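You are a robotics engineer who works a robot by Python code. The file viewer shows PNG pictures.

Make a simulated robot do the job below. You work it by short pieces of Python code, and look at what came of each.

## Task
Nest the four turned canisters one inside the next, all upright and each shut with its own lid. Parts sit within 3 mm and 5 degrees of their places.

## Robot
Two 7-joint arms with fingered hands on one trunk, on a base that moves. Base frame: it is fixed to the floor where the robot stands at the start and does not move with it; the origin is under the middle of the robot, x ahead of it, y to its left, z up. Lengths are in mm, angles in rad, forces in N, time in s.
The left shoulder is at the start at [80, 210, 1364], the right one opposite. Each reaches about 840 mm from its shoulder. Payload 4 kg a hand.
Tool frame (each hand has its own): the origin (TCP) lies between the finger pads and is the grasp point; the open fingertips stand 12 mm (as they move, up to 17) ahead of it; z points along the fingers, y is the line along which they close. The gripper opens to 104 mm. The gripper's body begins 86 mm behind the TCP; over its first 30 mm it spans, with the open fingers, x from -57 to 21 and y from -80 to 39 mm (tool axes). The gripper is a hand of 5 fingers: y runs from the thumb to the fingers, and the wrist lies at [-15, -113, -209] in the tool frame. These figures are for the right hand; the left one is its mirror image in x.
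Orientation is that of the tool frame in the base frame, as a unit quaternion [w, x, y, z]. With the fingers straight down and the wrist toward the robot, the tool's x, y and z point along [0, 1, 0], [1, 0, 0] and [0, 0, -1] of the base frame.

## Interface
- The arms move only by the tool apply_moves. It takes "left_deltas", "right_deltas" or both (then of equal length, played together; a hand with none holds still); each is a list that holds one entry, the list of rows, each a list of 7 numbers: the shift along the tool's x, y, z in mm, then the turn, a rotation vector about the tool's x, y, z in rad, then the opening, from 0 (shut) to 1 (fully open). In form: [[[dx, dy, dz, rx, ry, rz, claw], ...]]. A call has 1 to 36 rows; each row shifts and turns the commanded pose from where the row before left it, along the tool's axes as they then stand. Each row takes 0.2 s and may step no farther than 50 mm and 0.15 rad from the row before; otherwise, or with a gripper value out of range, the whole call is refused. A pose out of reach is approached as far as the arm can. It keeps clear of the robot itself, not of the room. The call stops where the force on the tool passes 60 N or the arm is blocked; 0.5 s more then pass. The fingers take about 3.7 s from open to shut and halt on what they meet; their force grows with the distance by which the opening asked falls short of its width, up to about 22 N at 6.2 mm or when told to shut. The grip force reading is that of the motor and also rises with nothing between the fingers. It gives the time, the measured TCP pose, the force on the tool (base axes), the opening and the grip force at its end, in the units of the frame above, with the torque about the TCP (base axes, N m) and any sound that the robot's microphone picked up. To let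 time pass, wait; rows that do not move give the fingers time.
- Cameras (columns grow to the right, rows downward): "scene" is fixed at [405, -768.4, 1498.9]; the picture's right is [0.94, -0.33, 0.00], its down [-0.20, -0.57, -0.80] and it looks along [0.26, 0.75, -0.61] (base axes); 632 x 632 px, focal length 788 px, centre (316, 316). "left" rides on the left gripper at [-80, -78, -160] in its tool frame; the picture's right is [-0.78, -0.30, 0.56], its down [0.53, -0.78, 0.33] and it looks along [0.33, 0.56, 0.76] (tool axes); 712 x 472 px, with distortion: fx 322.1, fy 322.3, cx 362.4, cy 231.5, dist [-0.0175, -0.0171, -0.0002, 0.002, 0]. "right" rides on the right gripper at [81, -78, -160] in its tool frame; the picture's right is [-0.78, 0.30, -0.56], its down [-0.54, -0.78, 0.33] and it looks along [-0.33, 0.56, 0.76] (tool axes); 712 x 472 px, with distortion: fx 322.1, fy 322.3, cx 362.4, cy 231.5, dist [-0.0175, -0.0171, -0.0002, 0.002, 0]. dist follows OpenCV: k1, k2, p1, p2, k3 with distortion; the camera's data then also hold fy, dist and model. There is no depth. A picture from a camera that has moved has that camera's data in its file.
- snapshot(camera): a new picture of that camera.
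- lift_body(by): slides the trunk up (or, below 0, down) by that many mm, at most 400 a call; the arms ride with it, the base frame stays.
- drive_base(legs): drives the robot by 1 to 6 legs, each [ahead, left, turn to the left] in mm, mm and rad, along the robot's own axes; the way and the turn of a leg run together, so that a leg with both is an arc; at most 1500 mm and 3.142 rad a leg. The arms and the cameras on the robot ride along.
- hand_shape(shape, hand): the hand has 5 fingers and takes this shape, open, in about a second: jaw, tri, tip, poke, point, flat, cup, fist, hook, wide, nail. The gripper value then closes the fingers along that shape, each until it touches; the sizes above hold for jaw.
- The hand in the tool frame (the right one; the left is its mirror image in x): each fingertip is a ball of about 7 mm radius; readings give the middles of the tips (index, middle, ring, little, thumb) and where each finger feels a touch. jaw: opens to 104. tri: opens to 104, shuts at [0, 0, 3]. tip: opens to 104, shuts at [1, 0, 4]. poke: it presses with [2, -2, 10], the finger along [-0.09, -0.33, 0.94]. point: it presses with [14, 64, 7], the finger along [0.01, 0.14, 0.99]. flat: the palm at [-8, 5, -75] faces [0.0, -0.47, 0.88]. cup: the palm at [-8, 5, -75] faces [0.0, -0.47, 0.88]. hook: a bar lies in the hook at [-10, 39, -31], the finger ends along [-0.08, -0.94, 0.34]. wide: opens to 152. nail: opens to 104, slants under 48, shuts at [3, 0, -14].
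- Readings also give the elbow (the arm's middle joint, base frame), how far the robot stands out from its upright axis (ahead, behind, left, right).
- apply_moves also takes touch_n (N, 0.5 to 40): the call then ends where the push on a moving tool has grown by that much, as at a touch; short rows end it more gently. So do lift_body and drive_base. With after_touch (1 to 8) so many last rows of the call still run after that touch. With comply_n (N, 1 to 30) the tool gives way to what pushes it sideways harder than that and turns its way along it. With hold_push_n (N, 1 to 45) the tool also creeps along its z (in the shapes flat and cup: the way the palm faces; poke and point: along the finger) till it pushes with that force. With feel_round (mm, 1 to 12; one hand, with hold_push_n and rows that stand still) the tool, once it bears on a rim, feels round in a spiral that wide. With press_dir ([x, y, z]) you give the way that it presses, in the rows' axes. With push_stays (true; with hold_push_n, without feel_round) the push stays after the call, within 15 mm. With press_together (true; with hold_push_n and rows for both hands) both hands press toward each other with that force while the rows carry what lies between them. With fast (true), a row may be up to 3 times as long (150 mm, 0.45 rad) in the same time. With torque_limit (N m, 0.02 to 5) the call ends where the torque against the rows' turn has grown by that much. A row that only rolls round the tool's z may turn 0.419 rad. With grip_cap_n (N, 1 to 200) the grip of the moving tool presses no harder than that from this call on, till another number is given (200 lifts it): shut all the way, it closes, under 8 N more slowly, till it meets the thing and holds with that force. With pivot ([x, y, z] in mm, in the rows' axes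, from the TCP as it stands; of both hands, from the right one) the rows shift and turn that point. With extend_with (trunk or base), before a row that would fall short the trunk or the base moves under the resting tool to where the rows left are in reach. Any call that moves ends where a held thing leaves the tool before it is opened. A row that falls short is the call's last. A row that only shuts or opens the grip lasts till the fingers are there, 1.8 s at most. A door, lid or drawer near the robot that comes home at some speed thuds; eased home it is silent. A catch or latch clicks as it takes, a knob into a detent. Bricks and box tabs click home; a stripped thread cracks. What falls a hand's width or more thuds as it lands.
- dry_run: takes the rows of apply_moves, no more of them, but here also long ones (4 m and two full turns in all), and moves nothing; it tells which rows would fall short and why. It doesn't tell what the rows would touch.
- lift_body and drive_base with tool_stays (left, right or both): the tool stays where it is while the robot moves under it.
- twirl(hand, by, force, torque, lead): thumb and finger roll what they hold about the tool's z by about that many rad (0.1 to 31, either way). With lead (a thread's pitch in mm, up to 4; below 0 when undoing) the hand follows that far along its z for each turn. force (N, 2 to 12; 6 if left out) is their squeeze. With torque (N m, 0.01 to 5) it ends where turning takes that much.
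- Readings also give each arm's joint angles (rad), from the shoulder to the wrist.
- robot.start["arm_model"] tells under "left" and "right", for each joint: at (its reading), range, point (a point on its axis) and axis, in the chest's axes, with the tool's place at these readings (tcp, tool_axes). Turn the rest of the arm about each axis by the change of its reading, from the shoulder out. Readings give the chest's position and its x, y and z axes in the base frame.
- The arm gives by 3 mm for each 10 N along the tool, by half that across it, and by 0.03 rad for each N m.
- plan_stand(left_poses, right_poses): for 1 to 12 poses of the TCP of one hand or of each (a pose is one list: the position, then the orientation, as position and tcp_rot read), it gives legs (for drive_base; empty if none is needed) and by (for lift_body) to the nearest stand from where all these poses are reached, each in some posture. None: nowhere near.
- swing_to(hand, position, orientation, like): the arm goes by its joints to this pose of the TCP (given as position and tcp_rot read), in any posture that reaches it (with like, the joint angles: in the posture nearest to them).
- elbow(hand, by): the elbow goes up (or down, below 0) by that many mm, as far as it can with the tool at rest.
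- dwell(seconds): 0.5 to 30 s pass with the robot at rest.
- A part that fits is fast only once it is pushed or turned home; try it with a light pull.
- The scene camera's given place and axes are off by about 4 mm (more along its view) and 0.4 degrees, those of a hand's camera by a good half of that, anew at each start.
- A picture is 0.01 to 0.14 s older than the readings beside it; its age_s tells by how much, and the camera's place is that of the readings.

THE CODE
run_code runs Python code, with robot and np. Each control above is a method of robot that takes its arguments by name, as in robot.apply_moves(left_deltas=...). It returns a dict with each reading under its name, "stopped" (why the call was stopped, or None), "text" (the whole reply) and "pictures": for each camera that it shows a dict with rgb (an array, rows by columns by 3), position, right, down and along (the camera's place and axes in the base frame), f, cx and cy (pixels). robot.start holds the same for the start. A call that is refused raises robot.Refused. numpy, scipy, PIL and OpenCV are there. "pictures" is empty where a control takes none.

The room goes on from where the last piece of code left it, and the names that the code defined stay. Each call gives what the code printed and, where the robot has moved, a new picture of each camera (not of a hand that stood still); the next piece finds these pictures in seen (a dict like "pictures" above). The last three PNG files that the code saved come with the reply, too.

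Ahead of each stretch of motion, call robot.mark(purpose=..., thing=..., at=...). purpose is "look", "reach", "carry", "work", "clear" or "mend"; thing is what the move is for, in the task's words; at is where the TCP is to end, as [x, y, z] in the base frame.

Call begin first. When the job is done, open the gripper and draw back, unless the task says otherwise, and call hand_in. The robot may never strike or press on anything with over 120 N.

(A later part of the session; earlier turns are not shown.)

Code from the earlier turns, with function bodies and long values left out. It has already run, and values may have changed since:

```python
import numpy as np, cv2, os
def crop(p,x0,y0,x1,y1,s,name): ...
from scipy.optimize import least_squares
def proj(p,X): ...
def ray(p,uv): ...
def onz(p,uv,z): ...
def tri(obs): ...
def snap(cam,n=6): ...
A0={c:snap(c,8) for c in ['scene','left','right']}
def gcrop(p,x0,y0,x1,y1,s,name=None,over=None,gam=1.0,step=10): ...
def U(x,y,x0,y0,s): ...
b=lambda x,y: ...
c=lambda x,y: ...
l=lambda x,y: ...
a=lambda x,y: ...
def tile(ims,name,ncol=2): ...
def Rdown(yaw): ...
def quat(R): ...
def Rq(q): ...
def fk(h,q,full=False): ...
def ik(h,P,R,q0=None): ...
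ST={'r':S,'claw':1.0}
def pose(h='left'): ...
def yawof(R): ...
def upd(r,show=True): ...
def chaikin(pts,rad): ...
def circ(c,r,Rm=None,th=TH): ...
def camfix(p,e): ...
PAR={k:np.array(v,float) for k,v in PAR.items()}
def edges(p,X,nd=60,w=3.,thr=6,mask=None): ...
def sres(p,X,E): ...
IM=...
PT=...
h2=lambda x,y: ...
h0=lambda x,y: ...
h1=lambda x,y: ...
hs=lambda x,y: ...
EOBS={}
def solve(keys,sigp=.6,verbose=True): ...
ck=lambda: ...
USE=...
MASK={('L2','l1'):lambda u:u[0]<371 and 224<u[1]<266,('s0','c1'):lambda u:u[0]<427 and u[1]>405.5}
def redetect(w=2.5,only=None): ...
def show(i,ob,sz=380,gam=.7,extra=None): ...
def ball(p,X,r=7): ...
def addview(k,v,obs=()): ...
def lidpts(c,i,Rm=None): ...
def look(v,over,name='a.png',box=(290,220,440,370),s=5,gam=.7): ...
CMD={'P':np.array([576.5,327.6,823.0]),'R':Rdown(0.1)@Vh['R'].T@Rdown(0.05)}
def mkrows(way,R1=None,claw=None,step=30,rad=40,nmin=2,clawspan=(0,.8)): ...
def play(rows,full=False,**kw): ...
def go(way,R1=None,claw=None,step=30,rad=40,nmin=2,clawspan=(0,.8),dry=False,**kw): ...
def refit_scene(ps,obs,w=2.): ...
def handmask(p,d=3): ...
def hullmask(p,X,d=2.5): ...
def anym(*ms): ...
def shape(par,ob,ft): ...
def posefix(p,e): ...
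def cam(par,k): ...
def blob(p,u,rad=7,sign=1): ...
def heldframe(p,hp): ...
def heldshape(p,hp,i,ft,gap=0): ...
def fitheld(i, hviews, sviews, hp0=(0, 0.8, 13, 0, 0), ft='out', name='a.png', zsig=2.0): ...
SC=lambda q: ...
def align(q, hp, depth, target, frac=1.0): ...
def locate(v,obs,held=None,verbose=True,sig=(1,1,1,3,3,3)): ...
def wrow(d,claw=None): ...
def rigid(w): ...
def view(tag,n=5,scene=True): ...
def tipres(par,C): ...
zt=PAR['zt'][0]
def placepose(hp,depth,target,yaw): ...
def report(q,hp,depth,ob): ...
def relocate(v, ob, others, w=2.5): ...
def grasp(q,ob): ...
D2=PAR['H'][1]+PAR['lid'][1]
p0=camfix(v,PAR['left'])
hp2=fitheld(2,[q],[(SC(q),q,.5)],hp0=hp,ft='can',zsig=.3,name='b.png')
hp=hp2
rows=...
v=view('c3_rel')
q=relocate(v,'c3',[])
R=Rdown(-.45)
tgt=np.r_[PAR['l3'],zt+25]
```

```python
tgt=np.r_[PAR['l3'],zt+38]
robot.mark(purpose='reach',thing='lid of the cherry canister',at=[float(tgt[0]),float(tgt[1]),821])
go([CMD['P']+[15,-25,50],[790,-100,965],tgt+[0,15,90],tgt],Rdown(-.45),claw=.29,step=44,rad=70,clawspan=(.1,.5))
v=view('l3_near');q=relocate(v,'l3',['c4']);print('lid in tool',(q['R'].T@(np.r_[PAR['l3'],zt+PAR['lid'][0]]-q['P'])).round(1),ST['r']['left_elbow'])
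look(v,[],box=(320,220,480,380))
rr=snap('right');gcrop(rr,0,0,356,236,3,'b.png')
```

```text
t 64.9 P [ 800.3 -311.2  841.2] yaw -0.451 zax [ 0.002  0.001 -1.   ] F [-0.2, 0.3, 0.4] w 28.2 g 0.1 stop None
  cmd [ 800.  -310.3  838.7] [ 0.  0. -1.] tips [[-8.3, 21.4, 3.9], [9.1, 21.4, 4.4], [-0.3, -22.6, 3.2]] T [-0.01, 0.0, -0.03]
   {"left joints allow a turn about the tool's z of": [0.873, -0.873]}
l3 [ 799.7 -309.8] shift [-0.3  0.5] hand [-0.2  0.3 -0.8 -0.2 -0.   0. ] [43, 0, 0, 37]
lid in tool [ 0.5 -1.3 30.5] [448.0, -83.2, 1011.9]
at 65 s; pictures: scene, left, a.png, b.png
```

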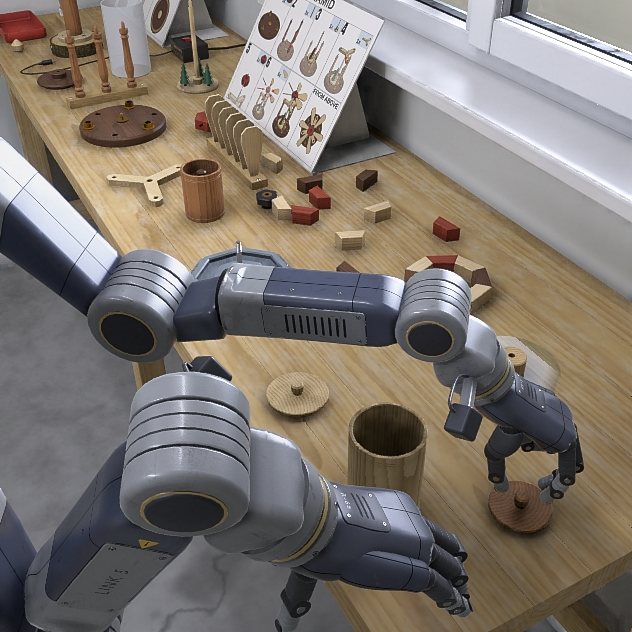

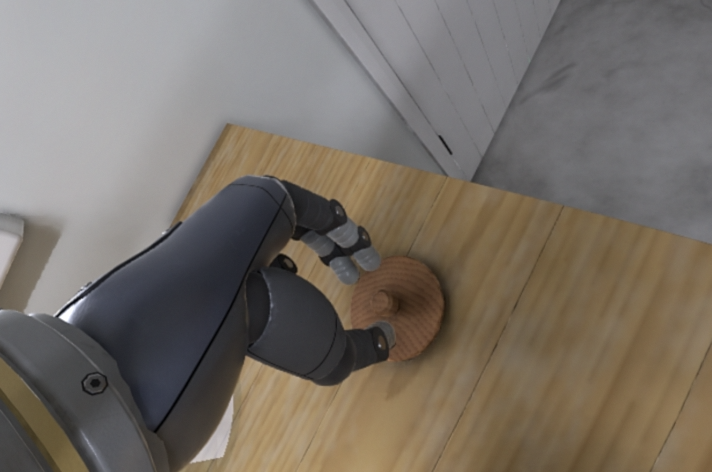

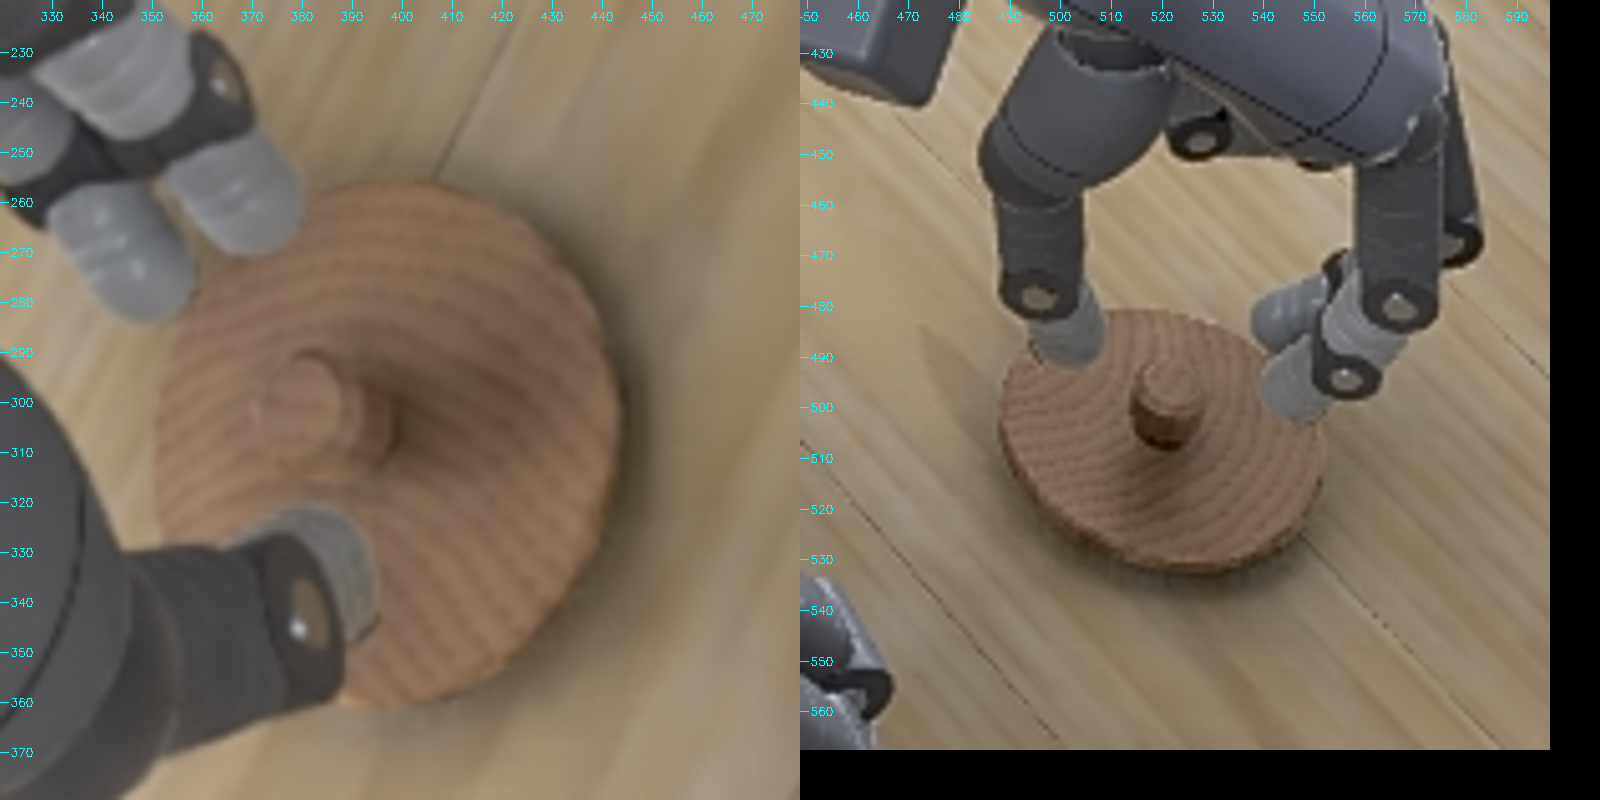

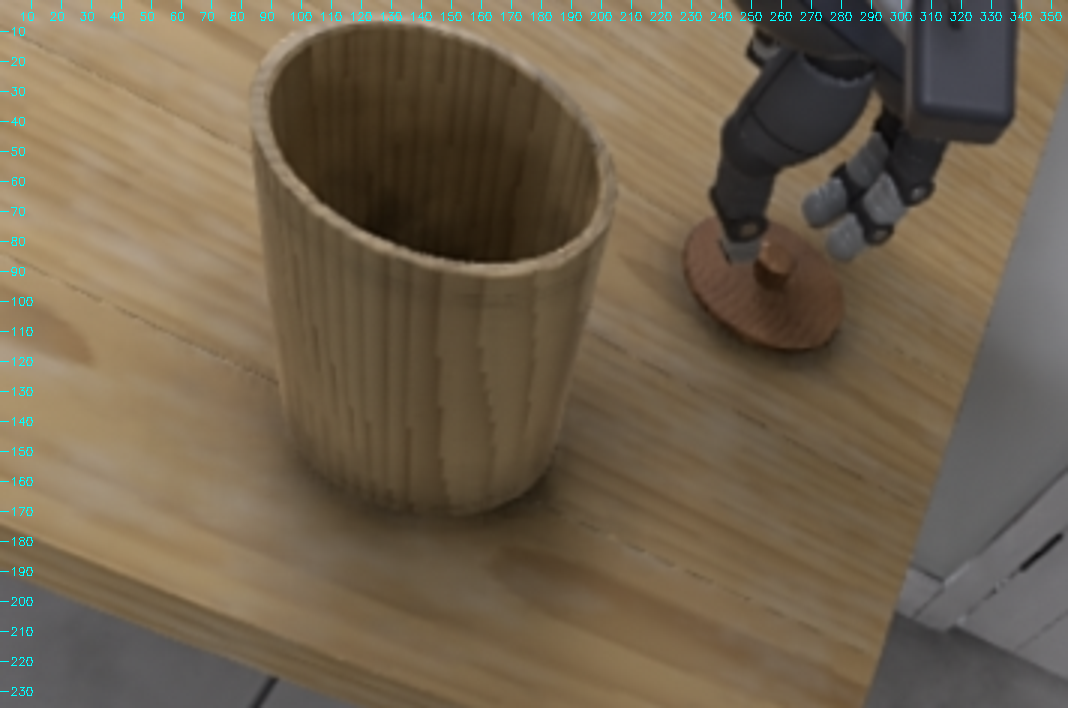

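```python
def grasp(q,ob):
    d=q['R'].T@(np.r_[PAR[ob],zt+PAR['lid'][0]]-q['P'])-[0,0,12.]
    return play([[*(d*f),0,0,0,ST['claw']-dc] for f,dc in((.2,0),(.35,0),(.3,.02),(.15,.04))]+[[0,0,0,0,0,0,0]],grip_cap_n=15)
r=grasp(q,'l3')
vg=view('l3_grip');qg=camfix(vg,PAR['left'])
hp=fitheld(3,[qg],[(SC(qg),qg,1)],hp0=(0,0,12,1.4,0),zsig=.7,name='b.png')
refit_scene(vg['scene'],['c3'])
Pn,Rn=placepose(hp,8.1,[*PAR['c3'],zt+PAR['H'][2]+15],.72)
way=[CMD['P']+[0,8,105],[790,-100,965],Pn+[12,-20,45],Pn]
go(way,Rn,step=42,rad=70,dry=True)
```

```text
t 67.4 P [ 798.1 -310.8  821.4] yaw -0.451 zax [ 0.002  0.001 -1.   ] F [-0.6, -1.0, 0.9] w 7.0 g 11.6 stop None
  cmd [ 799.1 -309.3  820.1] [ 0.  0. -1.] tips [[-9.2, 10.2, 4.5], [9.3, 11.1, 4.4], [-0.4, -12.0, 3.1]] T [0.0, -0.01, 0.0]
   {'left_touch': [[-6.4, 6.0, 4.3], [4.8, 8.2, 3.2], None, None, [-0.8, -6.9, 3.6]], "left joints allow a turn about the tool's z of": [0.698, -0.873]}
held [-0.88 -0.16 10.98  0.21  0.13] +- [0.16 0.17 0.34 0.35 0.31] off [ 0.6 -0.   0.8] [48, 21, 53]
c3 [618.8 442. ] shift [0.1 0.3] inl 72 / 96
32 every row is in reach
left fingertips at the last pose, as now bent (base frame): [[632.0, 442.0, 921.0], [621.0, 456.0, 921.0], [597.0, 456.0, 985.0], [589.0, 464.0, 991.0], [610.0, 434.0, 922.0]]
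at 67 s; pictures: scene, left, b.png
```

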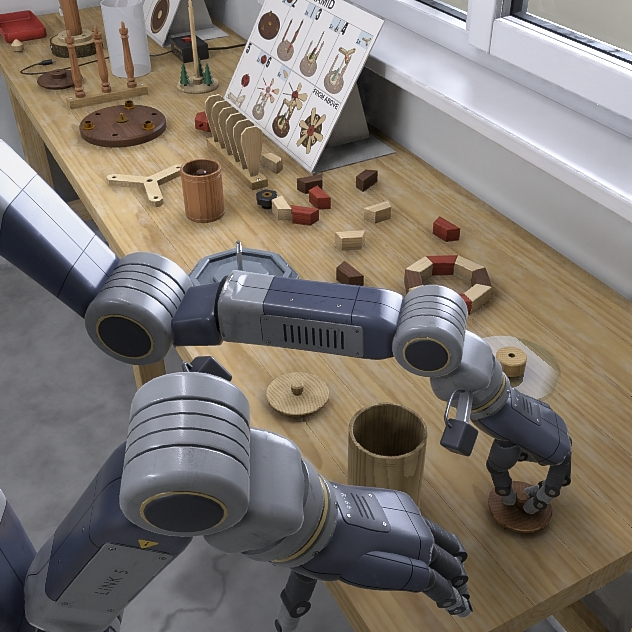

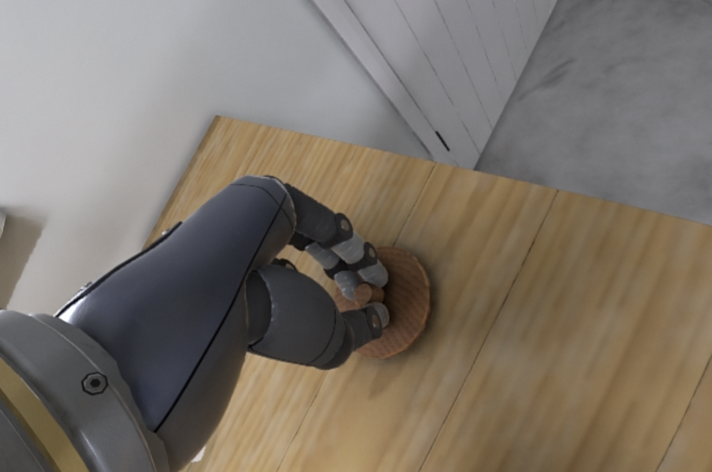

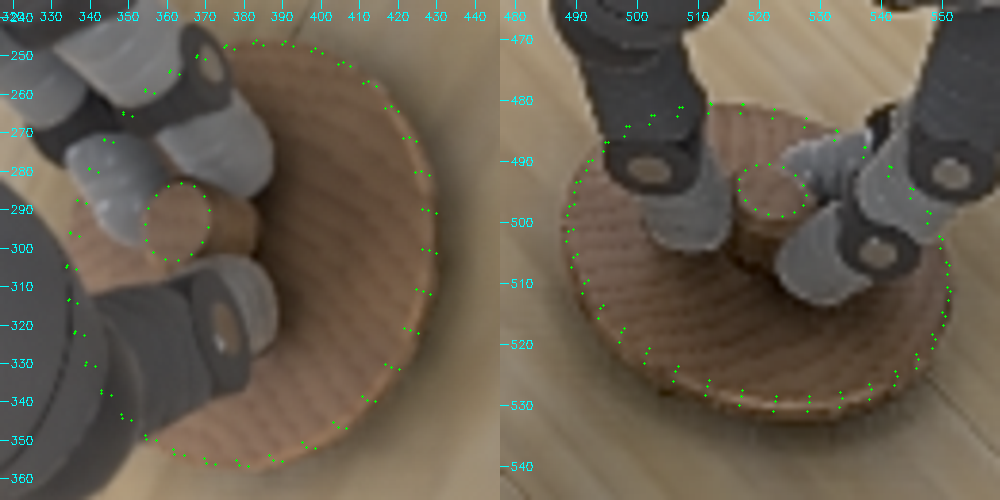

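```python
robot.mark(purpose='carry',thing='cherry lid onto the cherry canister',at=[float(Pn[0]),float(Pn[1]),906])
hp=np.array([-.3,.1,11.6,.8,.1]);Pn,Rn=placepose(hp,8.1,[*PAR['c3'],zt+PAR['H'][2]+15],.72)
go([CMD['P']+[0,8,105],[790,-100,965],Pn+[12,-20,45],Pn],Rn,step=42,rad=70)
v=view('l3_hover');q=locate(v,['c3'],(hp,3,'out'))
for R3 in(33.6,34.3,34.0):
    PAR['R'][2]=R3;q=locate(v,['c3'],(hp,3,'out'))
    hp3=fitheld(3,[q],[(SC(q),q,.7)],hp0=hp,zsig=.6,name='c.png');d=report(q,hp3,8.1,'c3')
look(v,[],box=(320,220,490,390))
```

```text
t 75.0 P [619.  444.  925.4] yaw 0.715 zax [ 0.006  0.008 -1.   ] F [-0.6, -0.1, -1.0] w 6.3 g 14.6 stop None
  cmd [618.3 441.7 924.9] [ 0.012  0.008 -1.   ] tips [[-10.0, 8.1, 3.8], [9.0, 9.4, 4.1], [0.2, -10.8, 2.7]] T [-0.02, 0.01, 0.02]
   {'left_touch': [[-7.4, 6.0, 4.5], [6.8, 6.3, 3.4], None, None, [-0.5, -6.7, 4.7]], "left joints allow a turn about the tool's z of": [1.396, -1.92]}
loc [ 0.4 -0.4  0.5 -3.7  0.9 -0. ] [619.1 441.9 925.9] [('c3', 'out', 25, 0.31), ('c3', 'in', 20, 0.31)]
loc [ 0.5 -0.3  0.5 -3.5  0.7 -0. ] [619.1 441.9 925.9] [('c3', 'out', 24, 0.3), ('c3', 'in', 20, 0.3)]
held [-0.77 -0.44 11.34  0.28  3.4 ] +- [0.15 0.12 0.32 0.4  0.34] off [-0.5 -0.1 -0.3] [46, 12, 65]
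point - rim centre [ 0.3 -0.2 16.2] up [ 0.038 -0.046  0.998] hand-cmd [0.8 0.2 1. ]
loc [ 0.5 -1.   0.3 -4.   0.7 -0. ] [619.2 441.2 925.7] [('c3', 'out', 25, 0.34), ('c3', 'in', 20, 0.26)]
held [-0.17  0.44 12.34  1.34  2.94] +- [0.16 0.12 0.36 0.43 0.37] off [-0.4  0.3  0.3] [49, 14, 64]
point - rim centre [ 0.6  0.  15. ] up [ 0.047 -0.027  0.999] hand-cmd [ 0.9 -0.5  0.8]
loc [ 0.5 -0.7  0.4 -4.   1.1 -0. ] [619.2 441.6 925.8] [('c3', 'out', 25, 0.37), ('c3', 'in', 21, 0.26)]
held [-0.36  0.07 12.05  1.17  3.18] +- [0.16 0.12 0.34 0.41 0.35] off [-0.4  0.1  0.1] [47, 14, 63]
point - rim centre [ 0.4 -0.  15.4] up [ 0.048 -0.032  0.998] hand-cmd [ 0.9 -0.2  0.9]
at 75 s; pictures: scene, left, c.png, a.png
```

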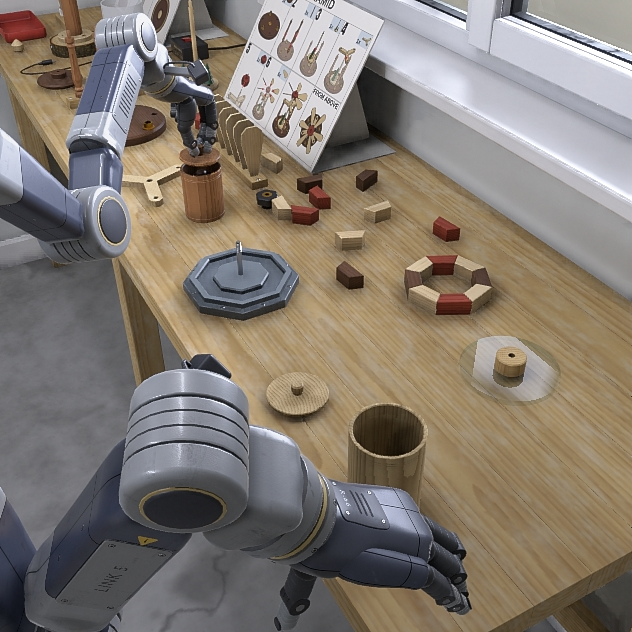

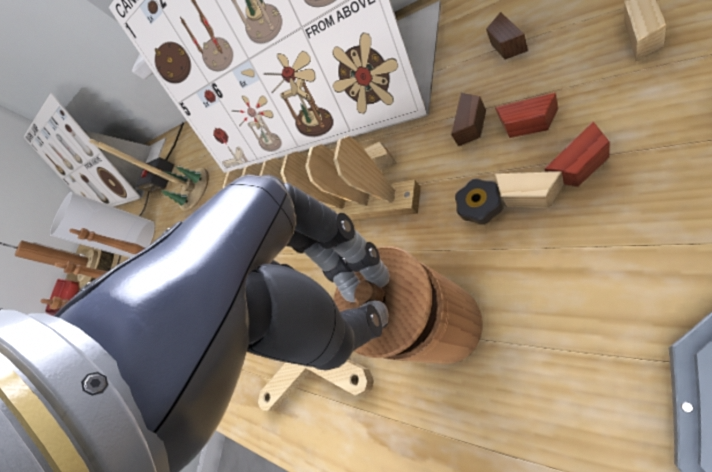

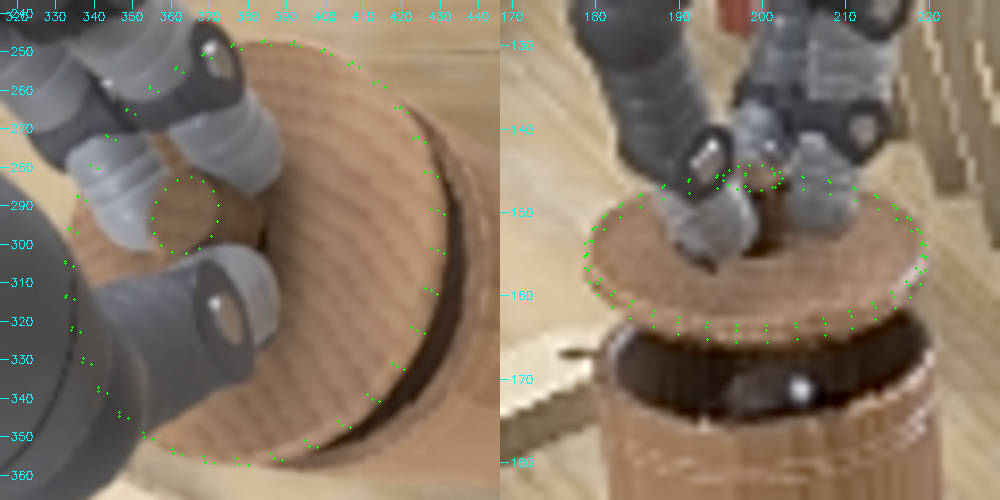

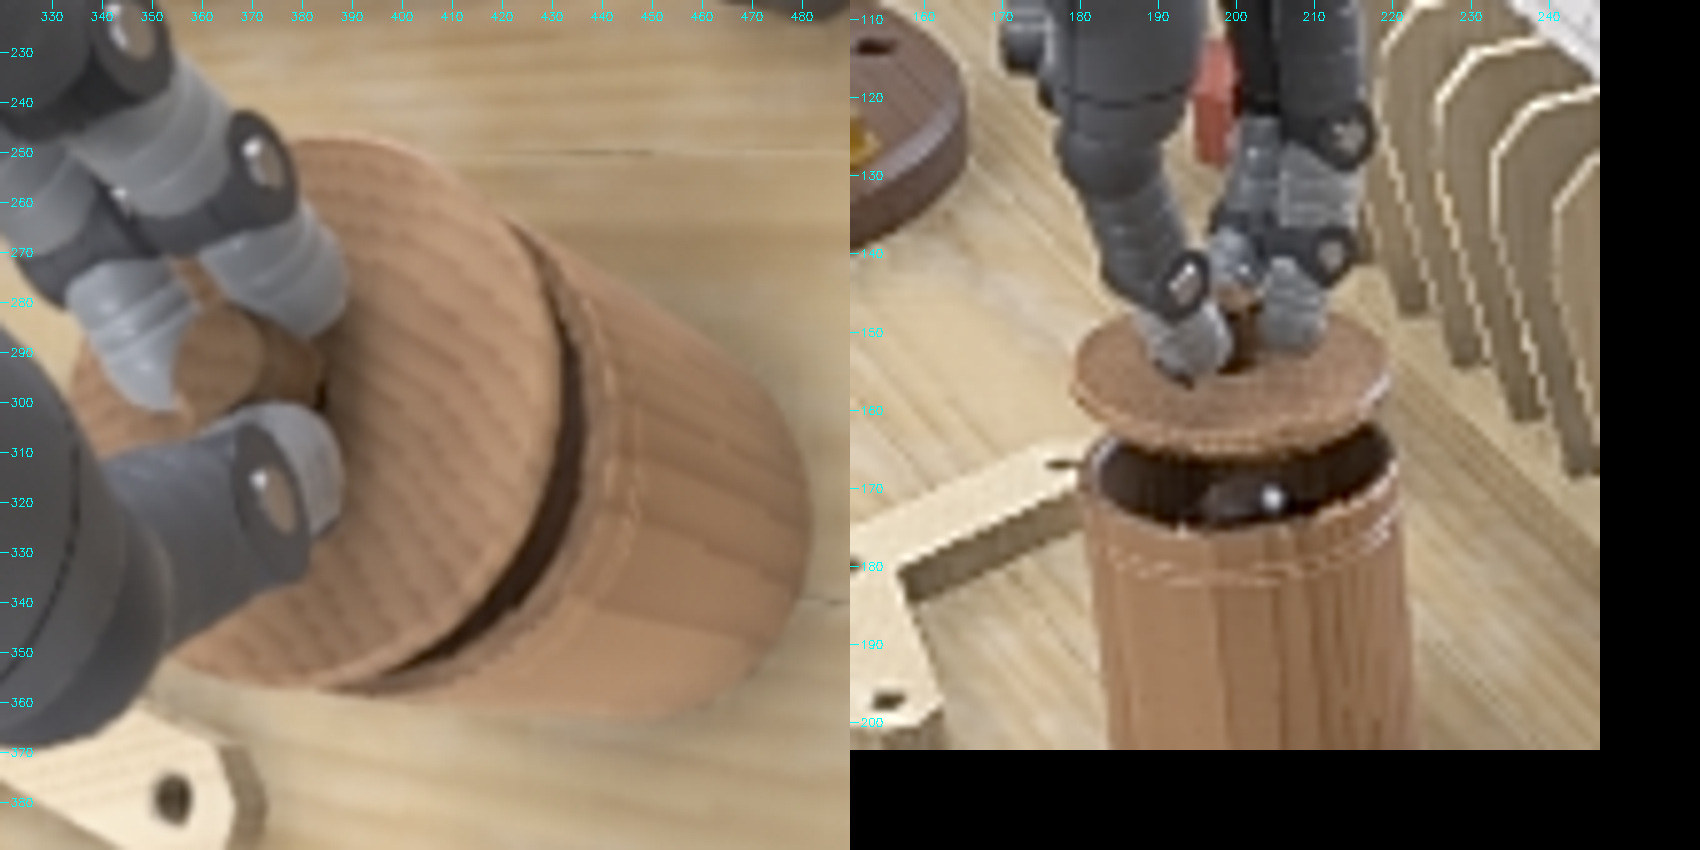

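```python
hp=hp3
Pn,Rn=align(q,hp,8.1,[PAR['c3'][0]+.3,PAR['c3'][1],zt+PAR['H'][2]+4],.9)
go([Pn],Rn,step=6,nmin=3)
v=view('l3_near2');q=locate(v,['c3'],(hp,3,'out'))
hp3=fitheld(3,[q],[(SC(q),q,.7)],hp0=hp,zsig=.3,name='c.png');d=report(q,hp,8.1,'c3');d3=report(q,hp3,8.1,'c3')
look(v,[],box=(320,220,490,390))
```

```text
t 75.9 P [619.5 442.  913.3] yaw 0.722 zax [ 0.056 -0.021 -0.998] F [1.3, 0.2, -1.0] w 6.5 g 15.2 stop None
  cmd [617.3 442.3 913.5] [ 0.054 -0.021 -0.998] tips [[-10.4, 6.6, 3.3], [10.3, 10.3, 4.3], [0.2, -10.8, 2.7]] T [-0.05, -0.01, 0.0]
   {'left_touch': [[-6.1, 5.7, 2.5], [5.6, 7.0, 4.3], None, None, [-1.1, -6.0, 4.2]], "left joints allow a turn about the tool's z of": [1.396, -1.92]}
loc [-0.7 -0.7 -0.1 -0.7  0.8  0. ] [619.  441.2 914.1] [('c3', 'out', 24, 0.14)]
held [ 0.16  0.4  11.92  0.98  1.57] +- [0.12 0.11 0.23 0.39 0.34] off [-0.5  0.1  0. ] [46, 15, 60]
point - rim centre [ 1.3 -0.9  3.8] up [-0.003 -0.007  1.   ] hand-cmd [ 1.7 -1.1  0.6]
point - rim centre [ 1.4 -0.4  3.9] up [-0.025  0.012  1.   ] hand-cmd [ 1.7 -1.1  0.6]
at 76 s; pictures: scene, left, c.png, a.png
```

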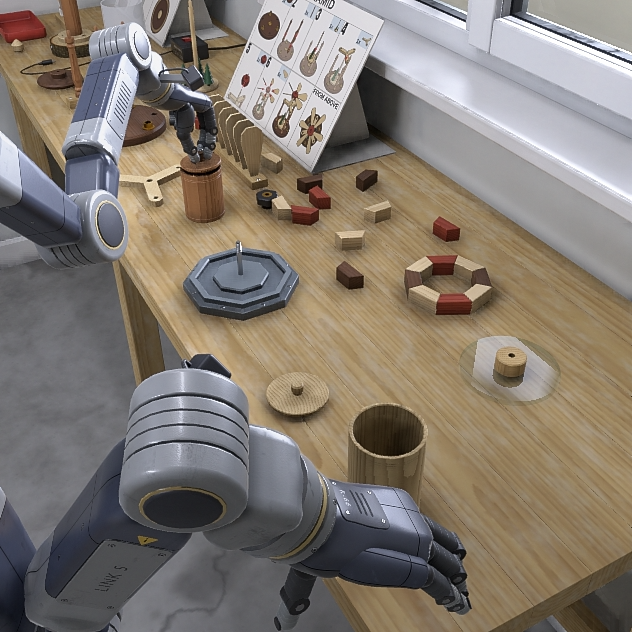

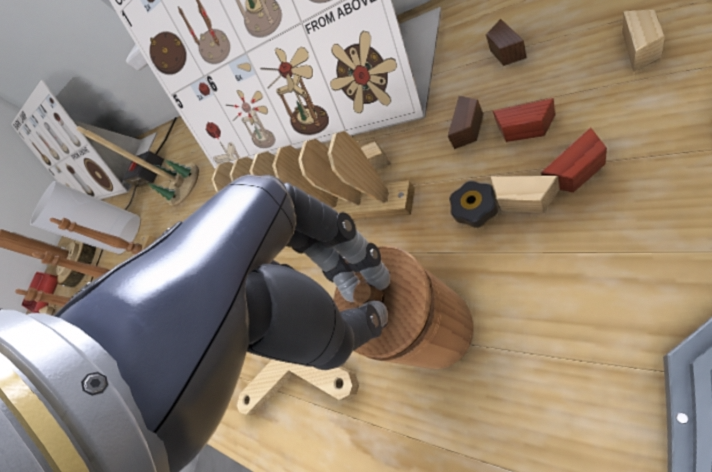

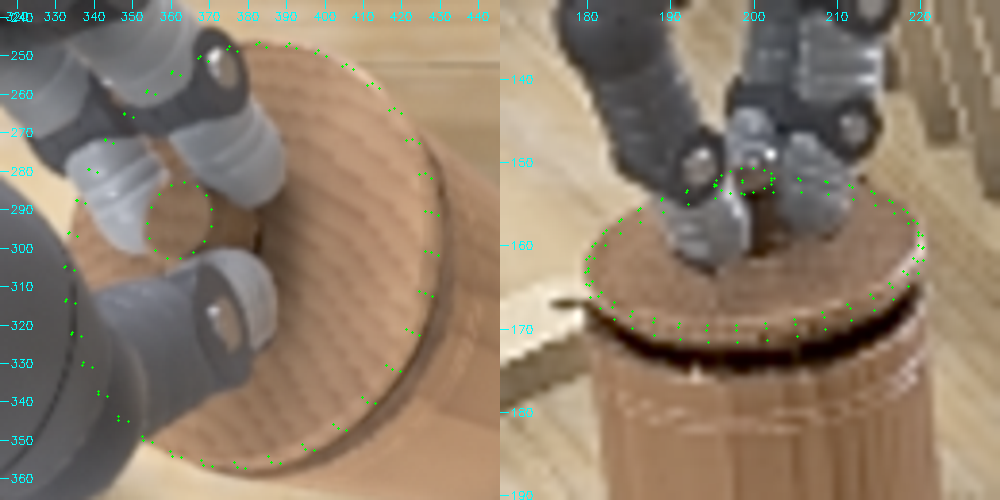

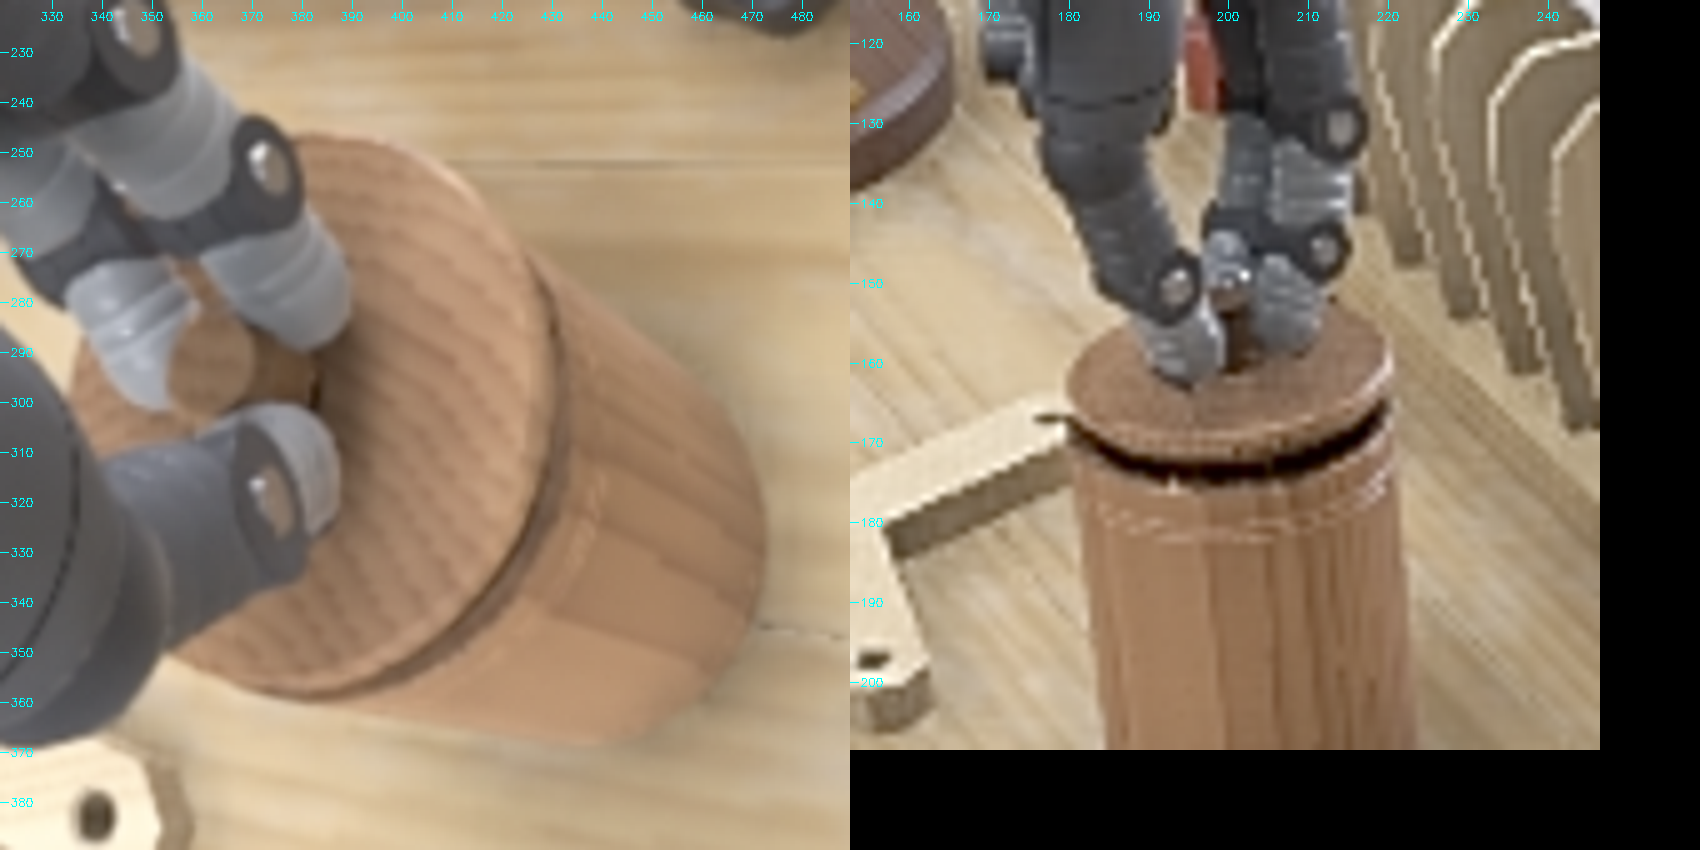

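```python
hp=hp3
Pn,Rn=align(q,hp,8.1,[PAR['c3'][0]+.5,PAR['c3'][1]-.1,zt+PAR['H'][2]+1.8],.85)
rows=mkrows([Pn],Rn,nmin=2)+[[*(Rn.T@np.array([0,0,-1.3])),0,0,0,0]]*8
r=play(rows,touch_n=3)
v=view('l3_touch');q=locate(v,['c3'],(hp,3,'out'),sig=(.8,.8,.6,2,2,2));d=report(q,hp,8.1,'c3')
look(v,[],box=(320,220,490,390))
if d[2]<-1.5:
    robot.mark(purpose='work',thing='press the cherry lid home',at=[618,441.5,905.5])
    r=play([[0,0,0,0,0,0,0]]*6,hold_push_n=18)
    v=view('l3_pressed');q=locate(v,['c3'],(hp,3,'out'),sig=(.8,.8,.6,2,2,2));d=report(q,hp,8.1,'c3')
    look(v,[],'b.png',box=(320,220,490,390))
```

```text
t 78.3 P [617.9 443.1 905.9] yaw 0.722 zax [ 0.027 -0.012 -1.   ] F [-0.2, 0.1, 0.5] w 6.1 g 14.9 stop stopped in row 9 (left hand): the force on the tool changed by as much as was asked; the commanded pose now lies on the row's line, as far along as the tool got
  cmd [616.9 442.4 901. ] [ 0.034 -0.011 -0.999] tips [[-11.0, 7.7, 3.1], [10.3, 10.3, 4.3], [-1.0, -11.4, 2.8]] T [0.03, -0.04, 0.02]
   {'left_touch': [[-6.6, 5.4, 2.9], [6.2, 6.5, 4.7], None, None, [-1.2, -6.3, 2.9]], "left joints allow a turn about the tool's z of": [1.396, -1.92], 'stopped in row 9 (left hand)': "the force on the tool changed by as much as was asked; the commanded pose now lies on the row's line, as far along as the tool got"}
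loc [-0.7 -0.7 -0.1 -0.4  0.5 -0. ] [617.3 441.8 905.8] [('c3', 'out', 28, 0.12)]
point - rim centre [-0.9  0.3 -4.4] up [0.004 0.003 1.   ] hand-cmd [-0.6 -1.3 -0.1]
t 79.8 P [618.4 442.3 905.8] yaw 0.724 zax [ 0.033 -0.008 -0.999] F [-2.0, -1.6, 16.7] w 6.1 g 14.6 stop None
  cmd [617.9 443.1 905.9] [ 0.034 -0.011 -0.999] tips [[-9.8, 8.0, 3.8], [10.3, 10.4, 2.7], [-1.0, -11.4, 2.8]] T [-0.2, 0.09, -0.05]
   {'left_mean force': [-1.6, -0.89, 12.99], 'left_touch': [[-5.7, 6.0, 2.8], [5.9, 6.5, 3.2], None, None, [-3.1, -10.7, 7.6]], 'right_mean force': [0.2, 0.03, 0.07], "left joints allow a turn about the tool's z of": [1.396, -1.92], 'heard': 'snap'}
loc [-0.5 -0.3 -0.  -0.2  0.3 -0. ] [617.5 441.1 905.9] [('c3', 'out', 27, 0.12)]
point - rim centre [-0.6 -0.3 -4.3] up [-0.003 -0.002  1.   ] hand-cmd [-0.9 -1.2  0.1]
at 80 s; pictures: scene, left, a.png, b.png
```

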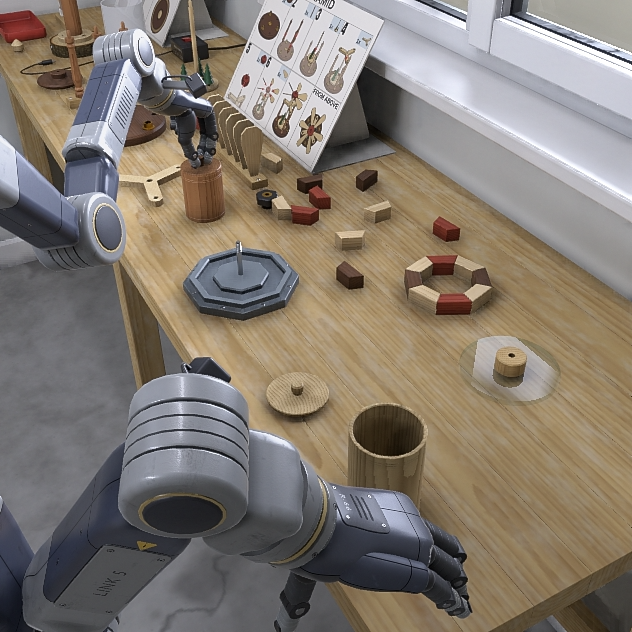

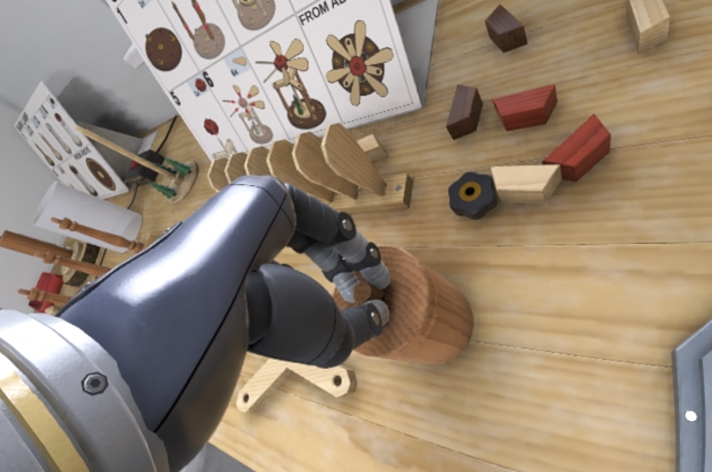

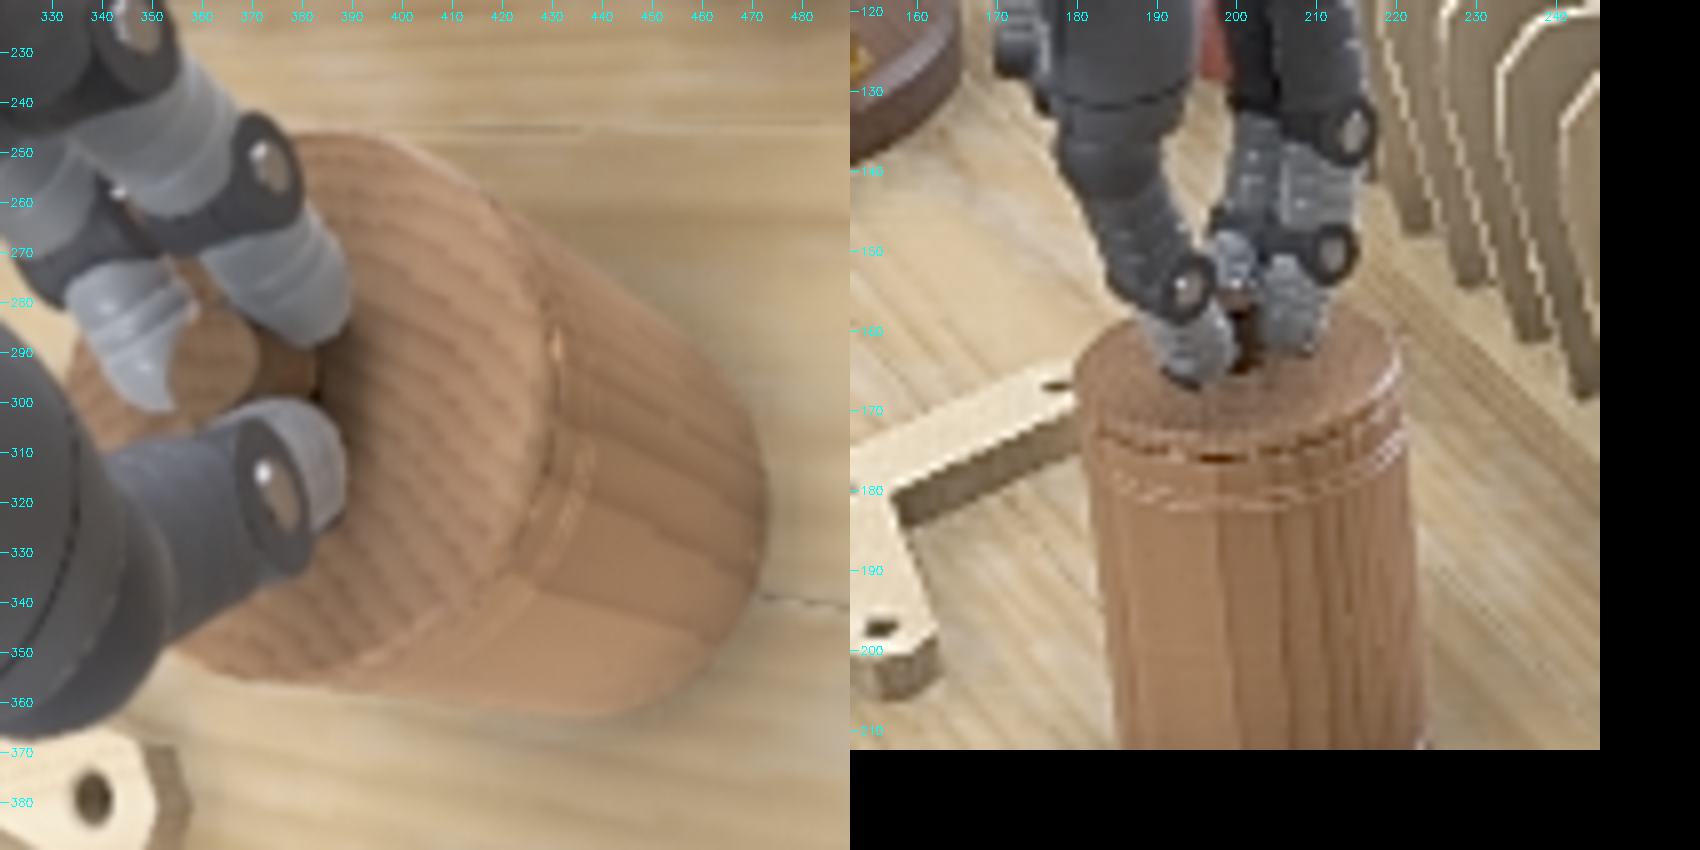

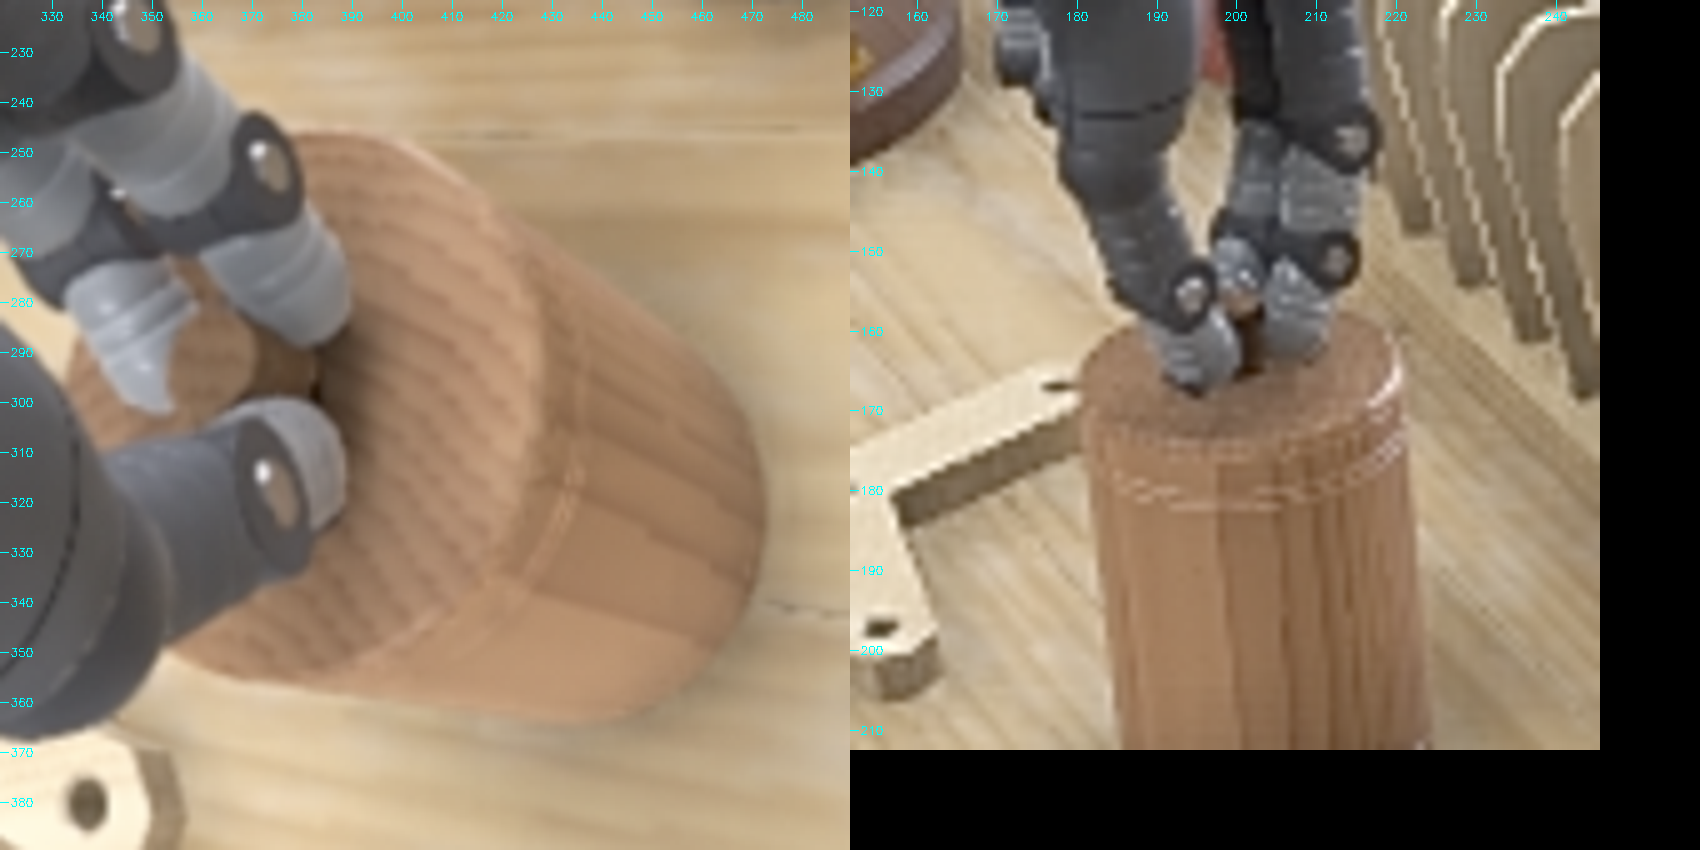

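```python
robot.mark(purpose='carry',thing='shut cherry canister into the largest (pale) canister',at=[659,-257,912])
go([CMD['P']+[0,0,34]],step=13,grip_cap_n=12.5)
v=view('c3_lift');q=camfix(v,PAR['left'])
CMD['P']=np.array([617.3,442.2,q['P'][2]-.5])
hp=fitheld(3,[q],[(SC(q),q,1)],hp0=hp,ft='can',zsig=.6)
refit_scene(v['scene'],['c4','l4']);
D3=PAR['H'][2]+PAR['lid'][1]
Pn,Rn=placepose(hp,D3,[*PAR['c4'],zt+PAR['H'][3]+14],-.5);print(Pn)
way=[CMD['P']+[2,-5,115],Pn+[0,30,28],Pn]
go(way,Rn,step=38,rad=60,dry=True)
```

```text
t 81.1 P [618.7 441.4 927. ] yaw 0.723 zax [ 0.034 -0.007 -0.999] F [0.1, -0.3, -1.1] w 6.4 g 11.8 stop None
  cmd [618.4 442.3 939.8] [ 0.034 -0.011 -0.999] tips [[-8.8, 10.3, 3.7], [8.8, 10.2, 4.7], [0.1, -10.9, 2.7]] T [0.01, 0.0, 0.0]
   {'left_touch': [[-4.9, 7.2, 3.6], [6.7, 8.1, 4.5], None, None, [-1.3, -6.0, 3.3]], "left joints allow a turn about the tool's z of": [1.396, -1.92]}
held [ 0.28  0.59 12.13  2.31  3.14] +- [0.21 0.21 0.36 0.13 0.13] off [0.2 0.9 1.3] [48, 11, 57]
c4 [ 658.8 -257.3] shift [ 0.  -0.1] inl 45 / 96
l4 [626.1 -56.5] shift [0.3 1.7] inl 28 / 48
[ 658.05542    -256.30766046 1039.74831399]
32 every row is in reach
left fingertips at the last pose, as now bent (base frame): [[662.0, -270.0, 1038.0], [671.0, -254.0, 1037.0], [665.0, -228.0, 1105.0], [670.0, -217.0, 1109.0], [648.0, -252.0, 1038.0]]
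at 81 s; pictures: scene, left, a.png
```

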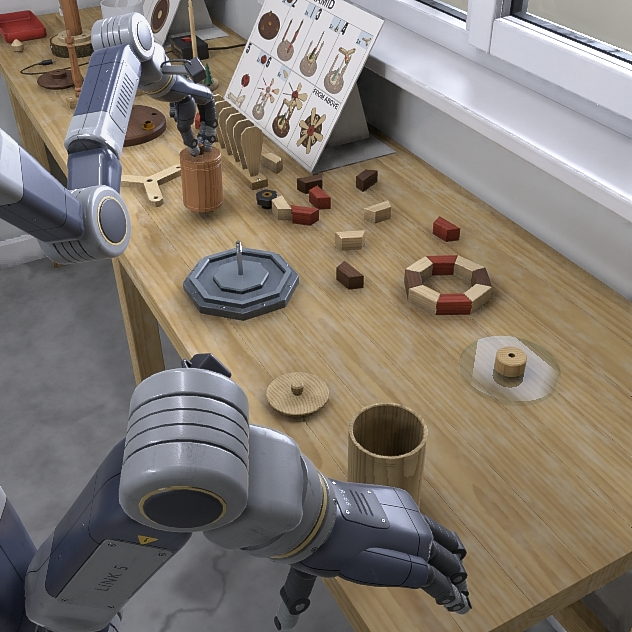

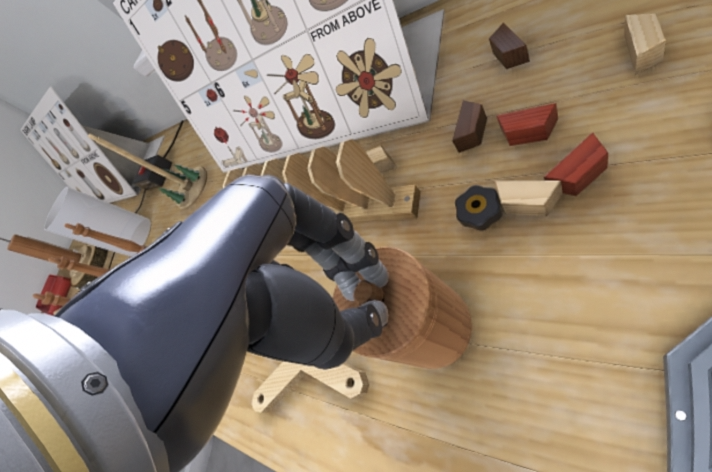

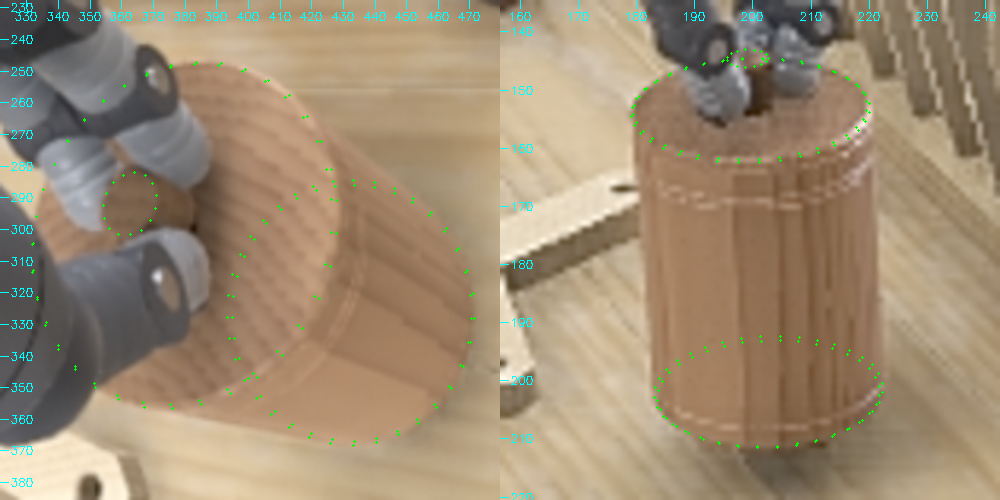

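```python
go(way,Rn,step=38,rad=60)
v=view('c4_hover');rr=snap('right')
def fixR(rr,obs=('c4',),mask=None):
    p0=dict(cam(PAR,'R2'));p0['rgb']=rr['rgb'];e=np.zeros(6);hm=handmask(p0,2);mk=hm if mask is None else anym(hm,hullmask(p0,mask))
    rob=lambda r:np.sign(r)*np.sqrt(2*np.log1p(r*r/2))
    for w in(3.5,2,1.5):
        Es=[(shape(PAR,o,ft),edges(camfix(p0,e),shape(PAR,o,ft),nd=72,w=w,thr=4,mask=mk)) for o in obs for ft in('out','in')]
        e=least_squares(lambda x:np.concatenate([x/[1,1,1,2,2,2]]+[.5*rob(sres(camfix(p0,x),X,E)/.4) for X,E in Es if len(E)]),e).x
    print('right cam',e.round(1),[len(E) for X,E in Es]);return camfix(p0,e)
q=locate(v,['c4'],(hp,3,'can'));pr=fixR(rr,mask=heldshape(q,hp,3,'can'))
hp3=fitheld(3,[q],[(SC(q),q,.7),(pr,q,.7)],hp0=hp,ft='can',zsig=.5,name='b.png');d=report(q,hp3,D3,'c4')
look(v,[],box=(325,220,545,410),s=4)
```

```text
t 87.9 P [ 656.9 -258.1 1041.5] yaw -0.494 zax [ 0.008 -0.065 -0.998] F [-0.3, 0.0, -1.7] w 6.8 g 12.3 stop None
  cmd [ 658.1 -256.3 1039.7] [ 0.009 -0.067 -0.998] tips [[-10.0, 9.4, 3.7], [8.8, 10.2, 4.7], [-1.7, -10.2, 3.6]] T [-0.02, -0.01, 0.02]
   {'left_touch': [[-6.8, 6.8, 3.9], [5.4, 7.7, 3.5], None, None, [-1.3, -5.9, 2.6]], "left joints allow a turn about the tool's z of": [2.443, -0.698]}
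loc [-0.3  0.3 -0.4 -1.   1.  -0. ] [ 656.9 -258.1 1040. ] [('c4', 'out', 36, 0.13), ('c4', 'in', 25, 0.16)]
right cam [-0.2 -0.2  0.3 -0.8  0.4 -0.8] [46, 37]
held [-0.7   0.31 10.93  2.29  2.62] +- [0.16 0.16 0.29 0.09 0.11] off [-0.3 -0.7 -0.  -0.3 -0.4  0.1] [47, 17, 58, 30]
point - rim centre [-2.5 -3.  15.5] up [0.006 0.006 1.   ] hand-cmd [-1.2 -1.8  0.3]
at 88 s; pictures: scene, left, b.png, a.png
```

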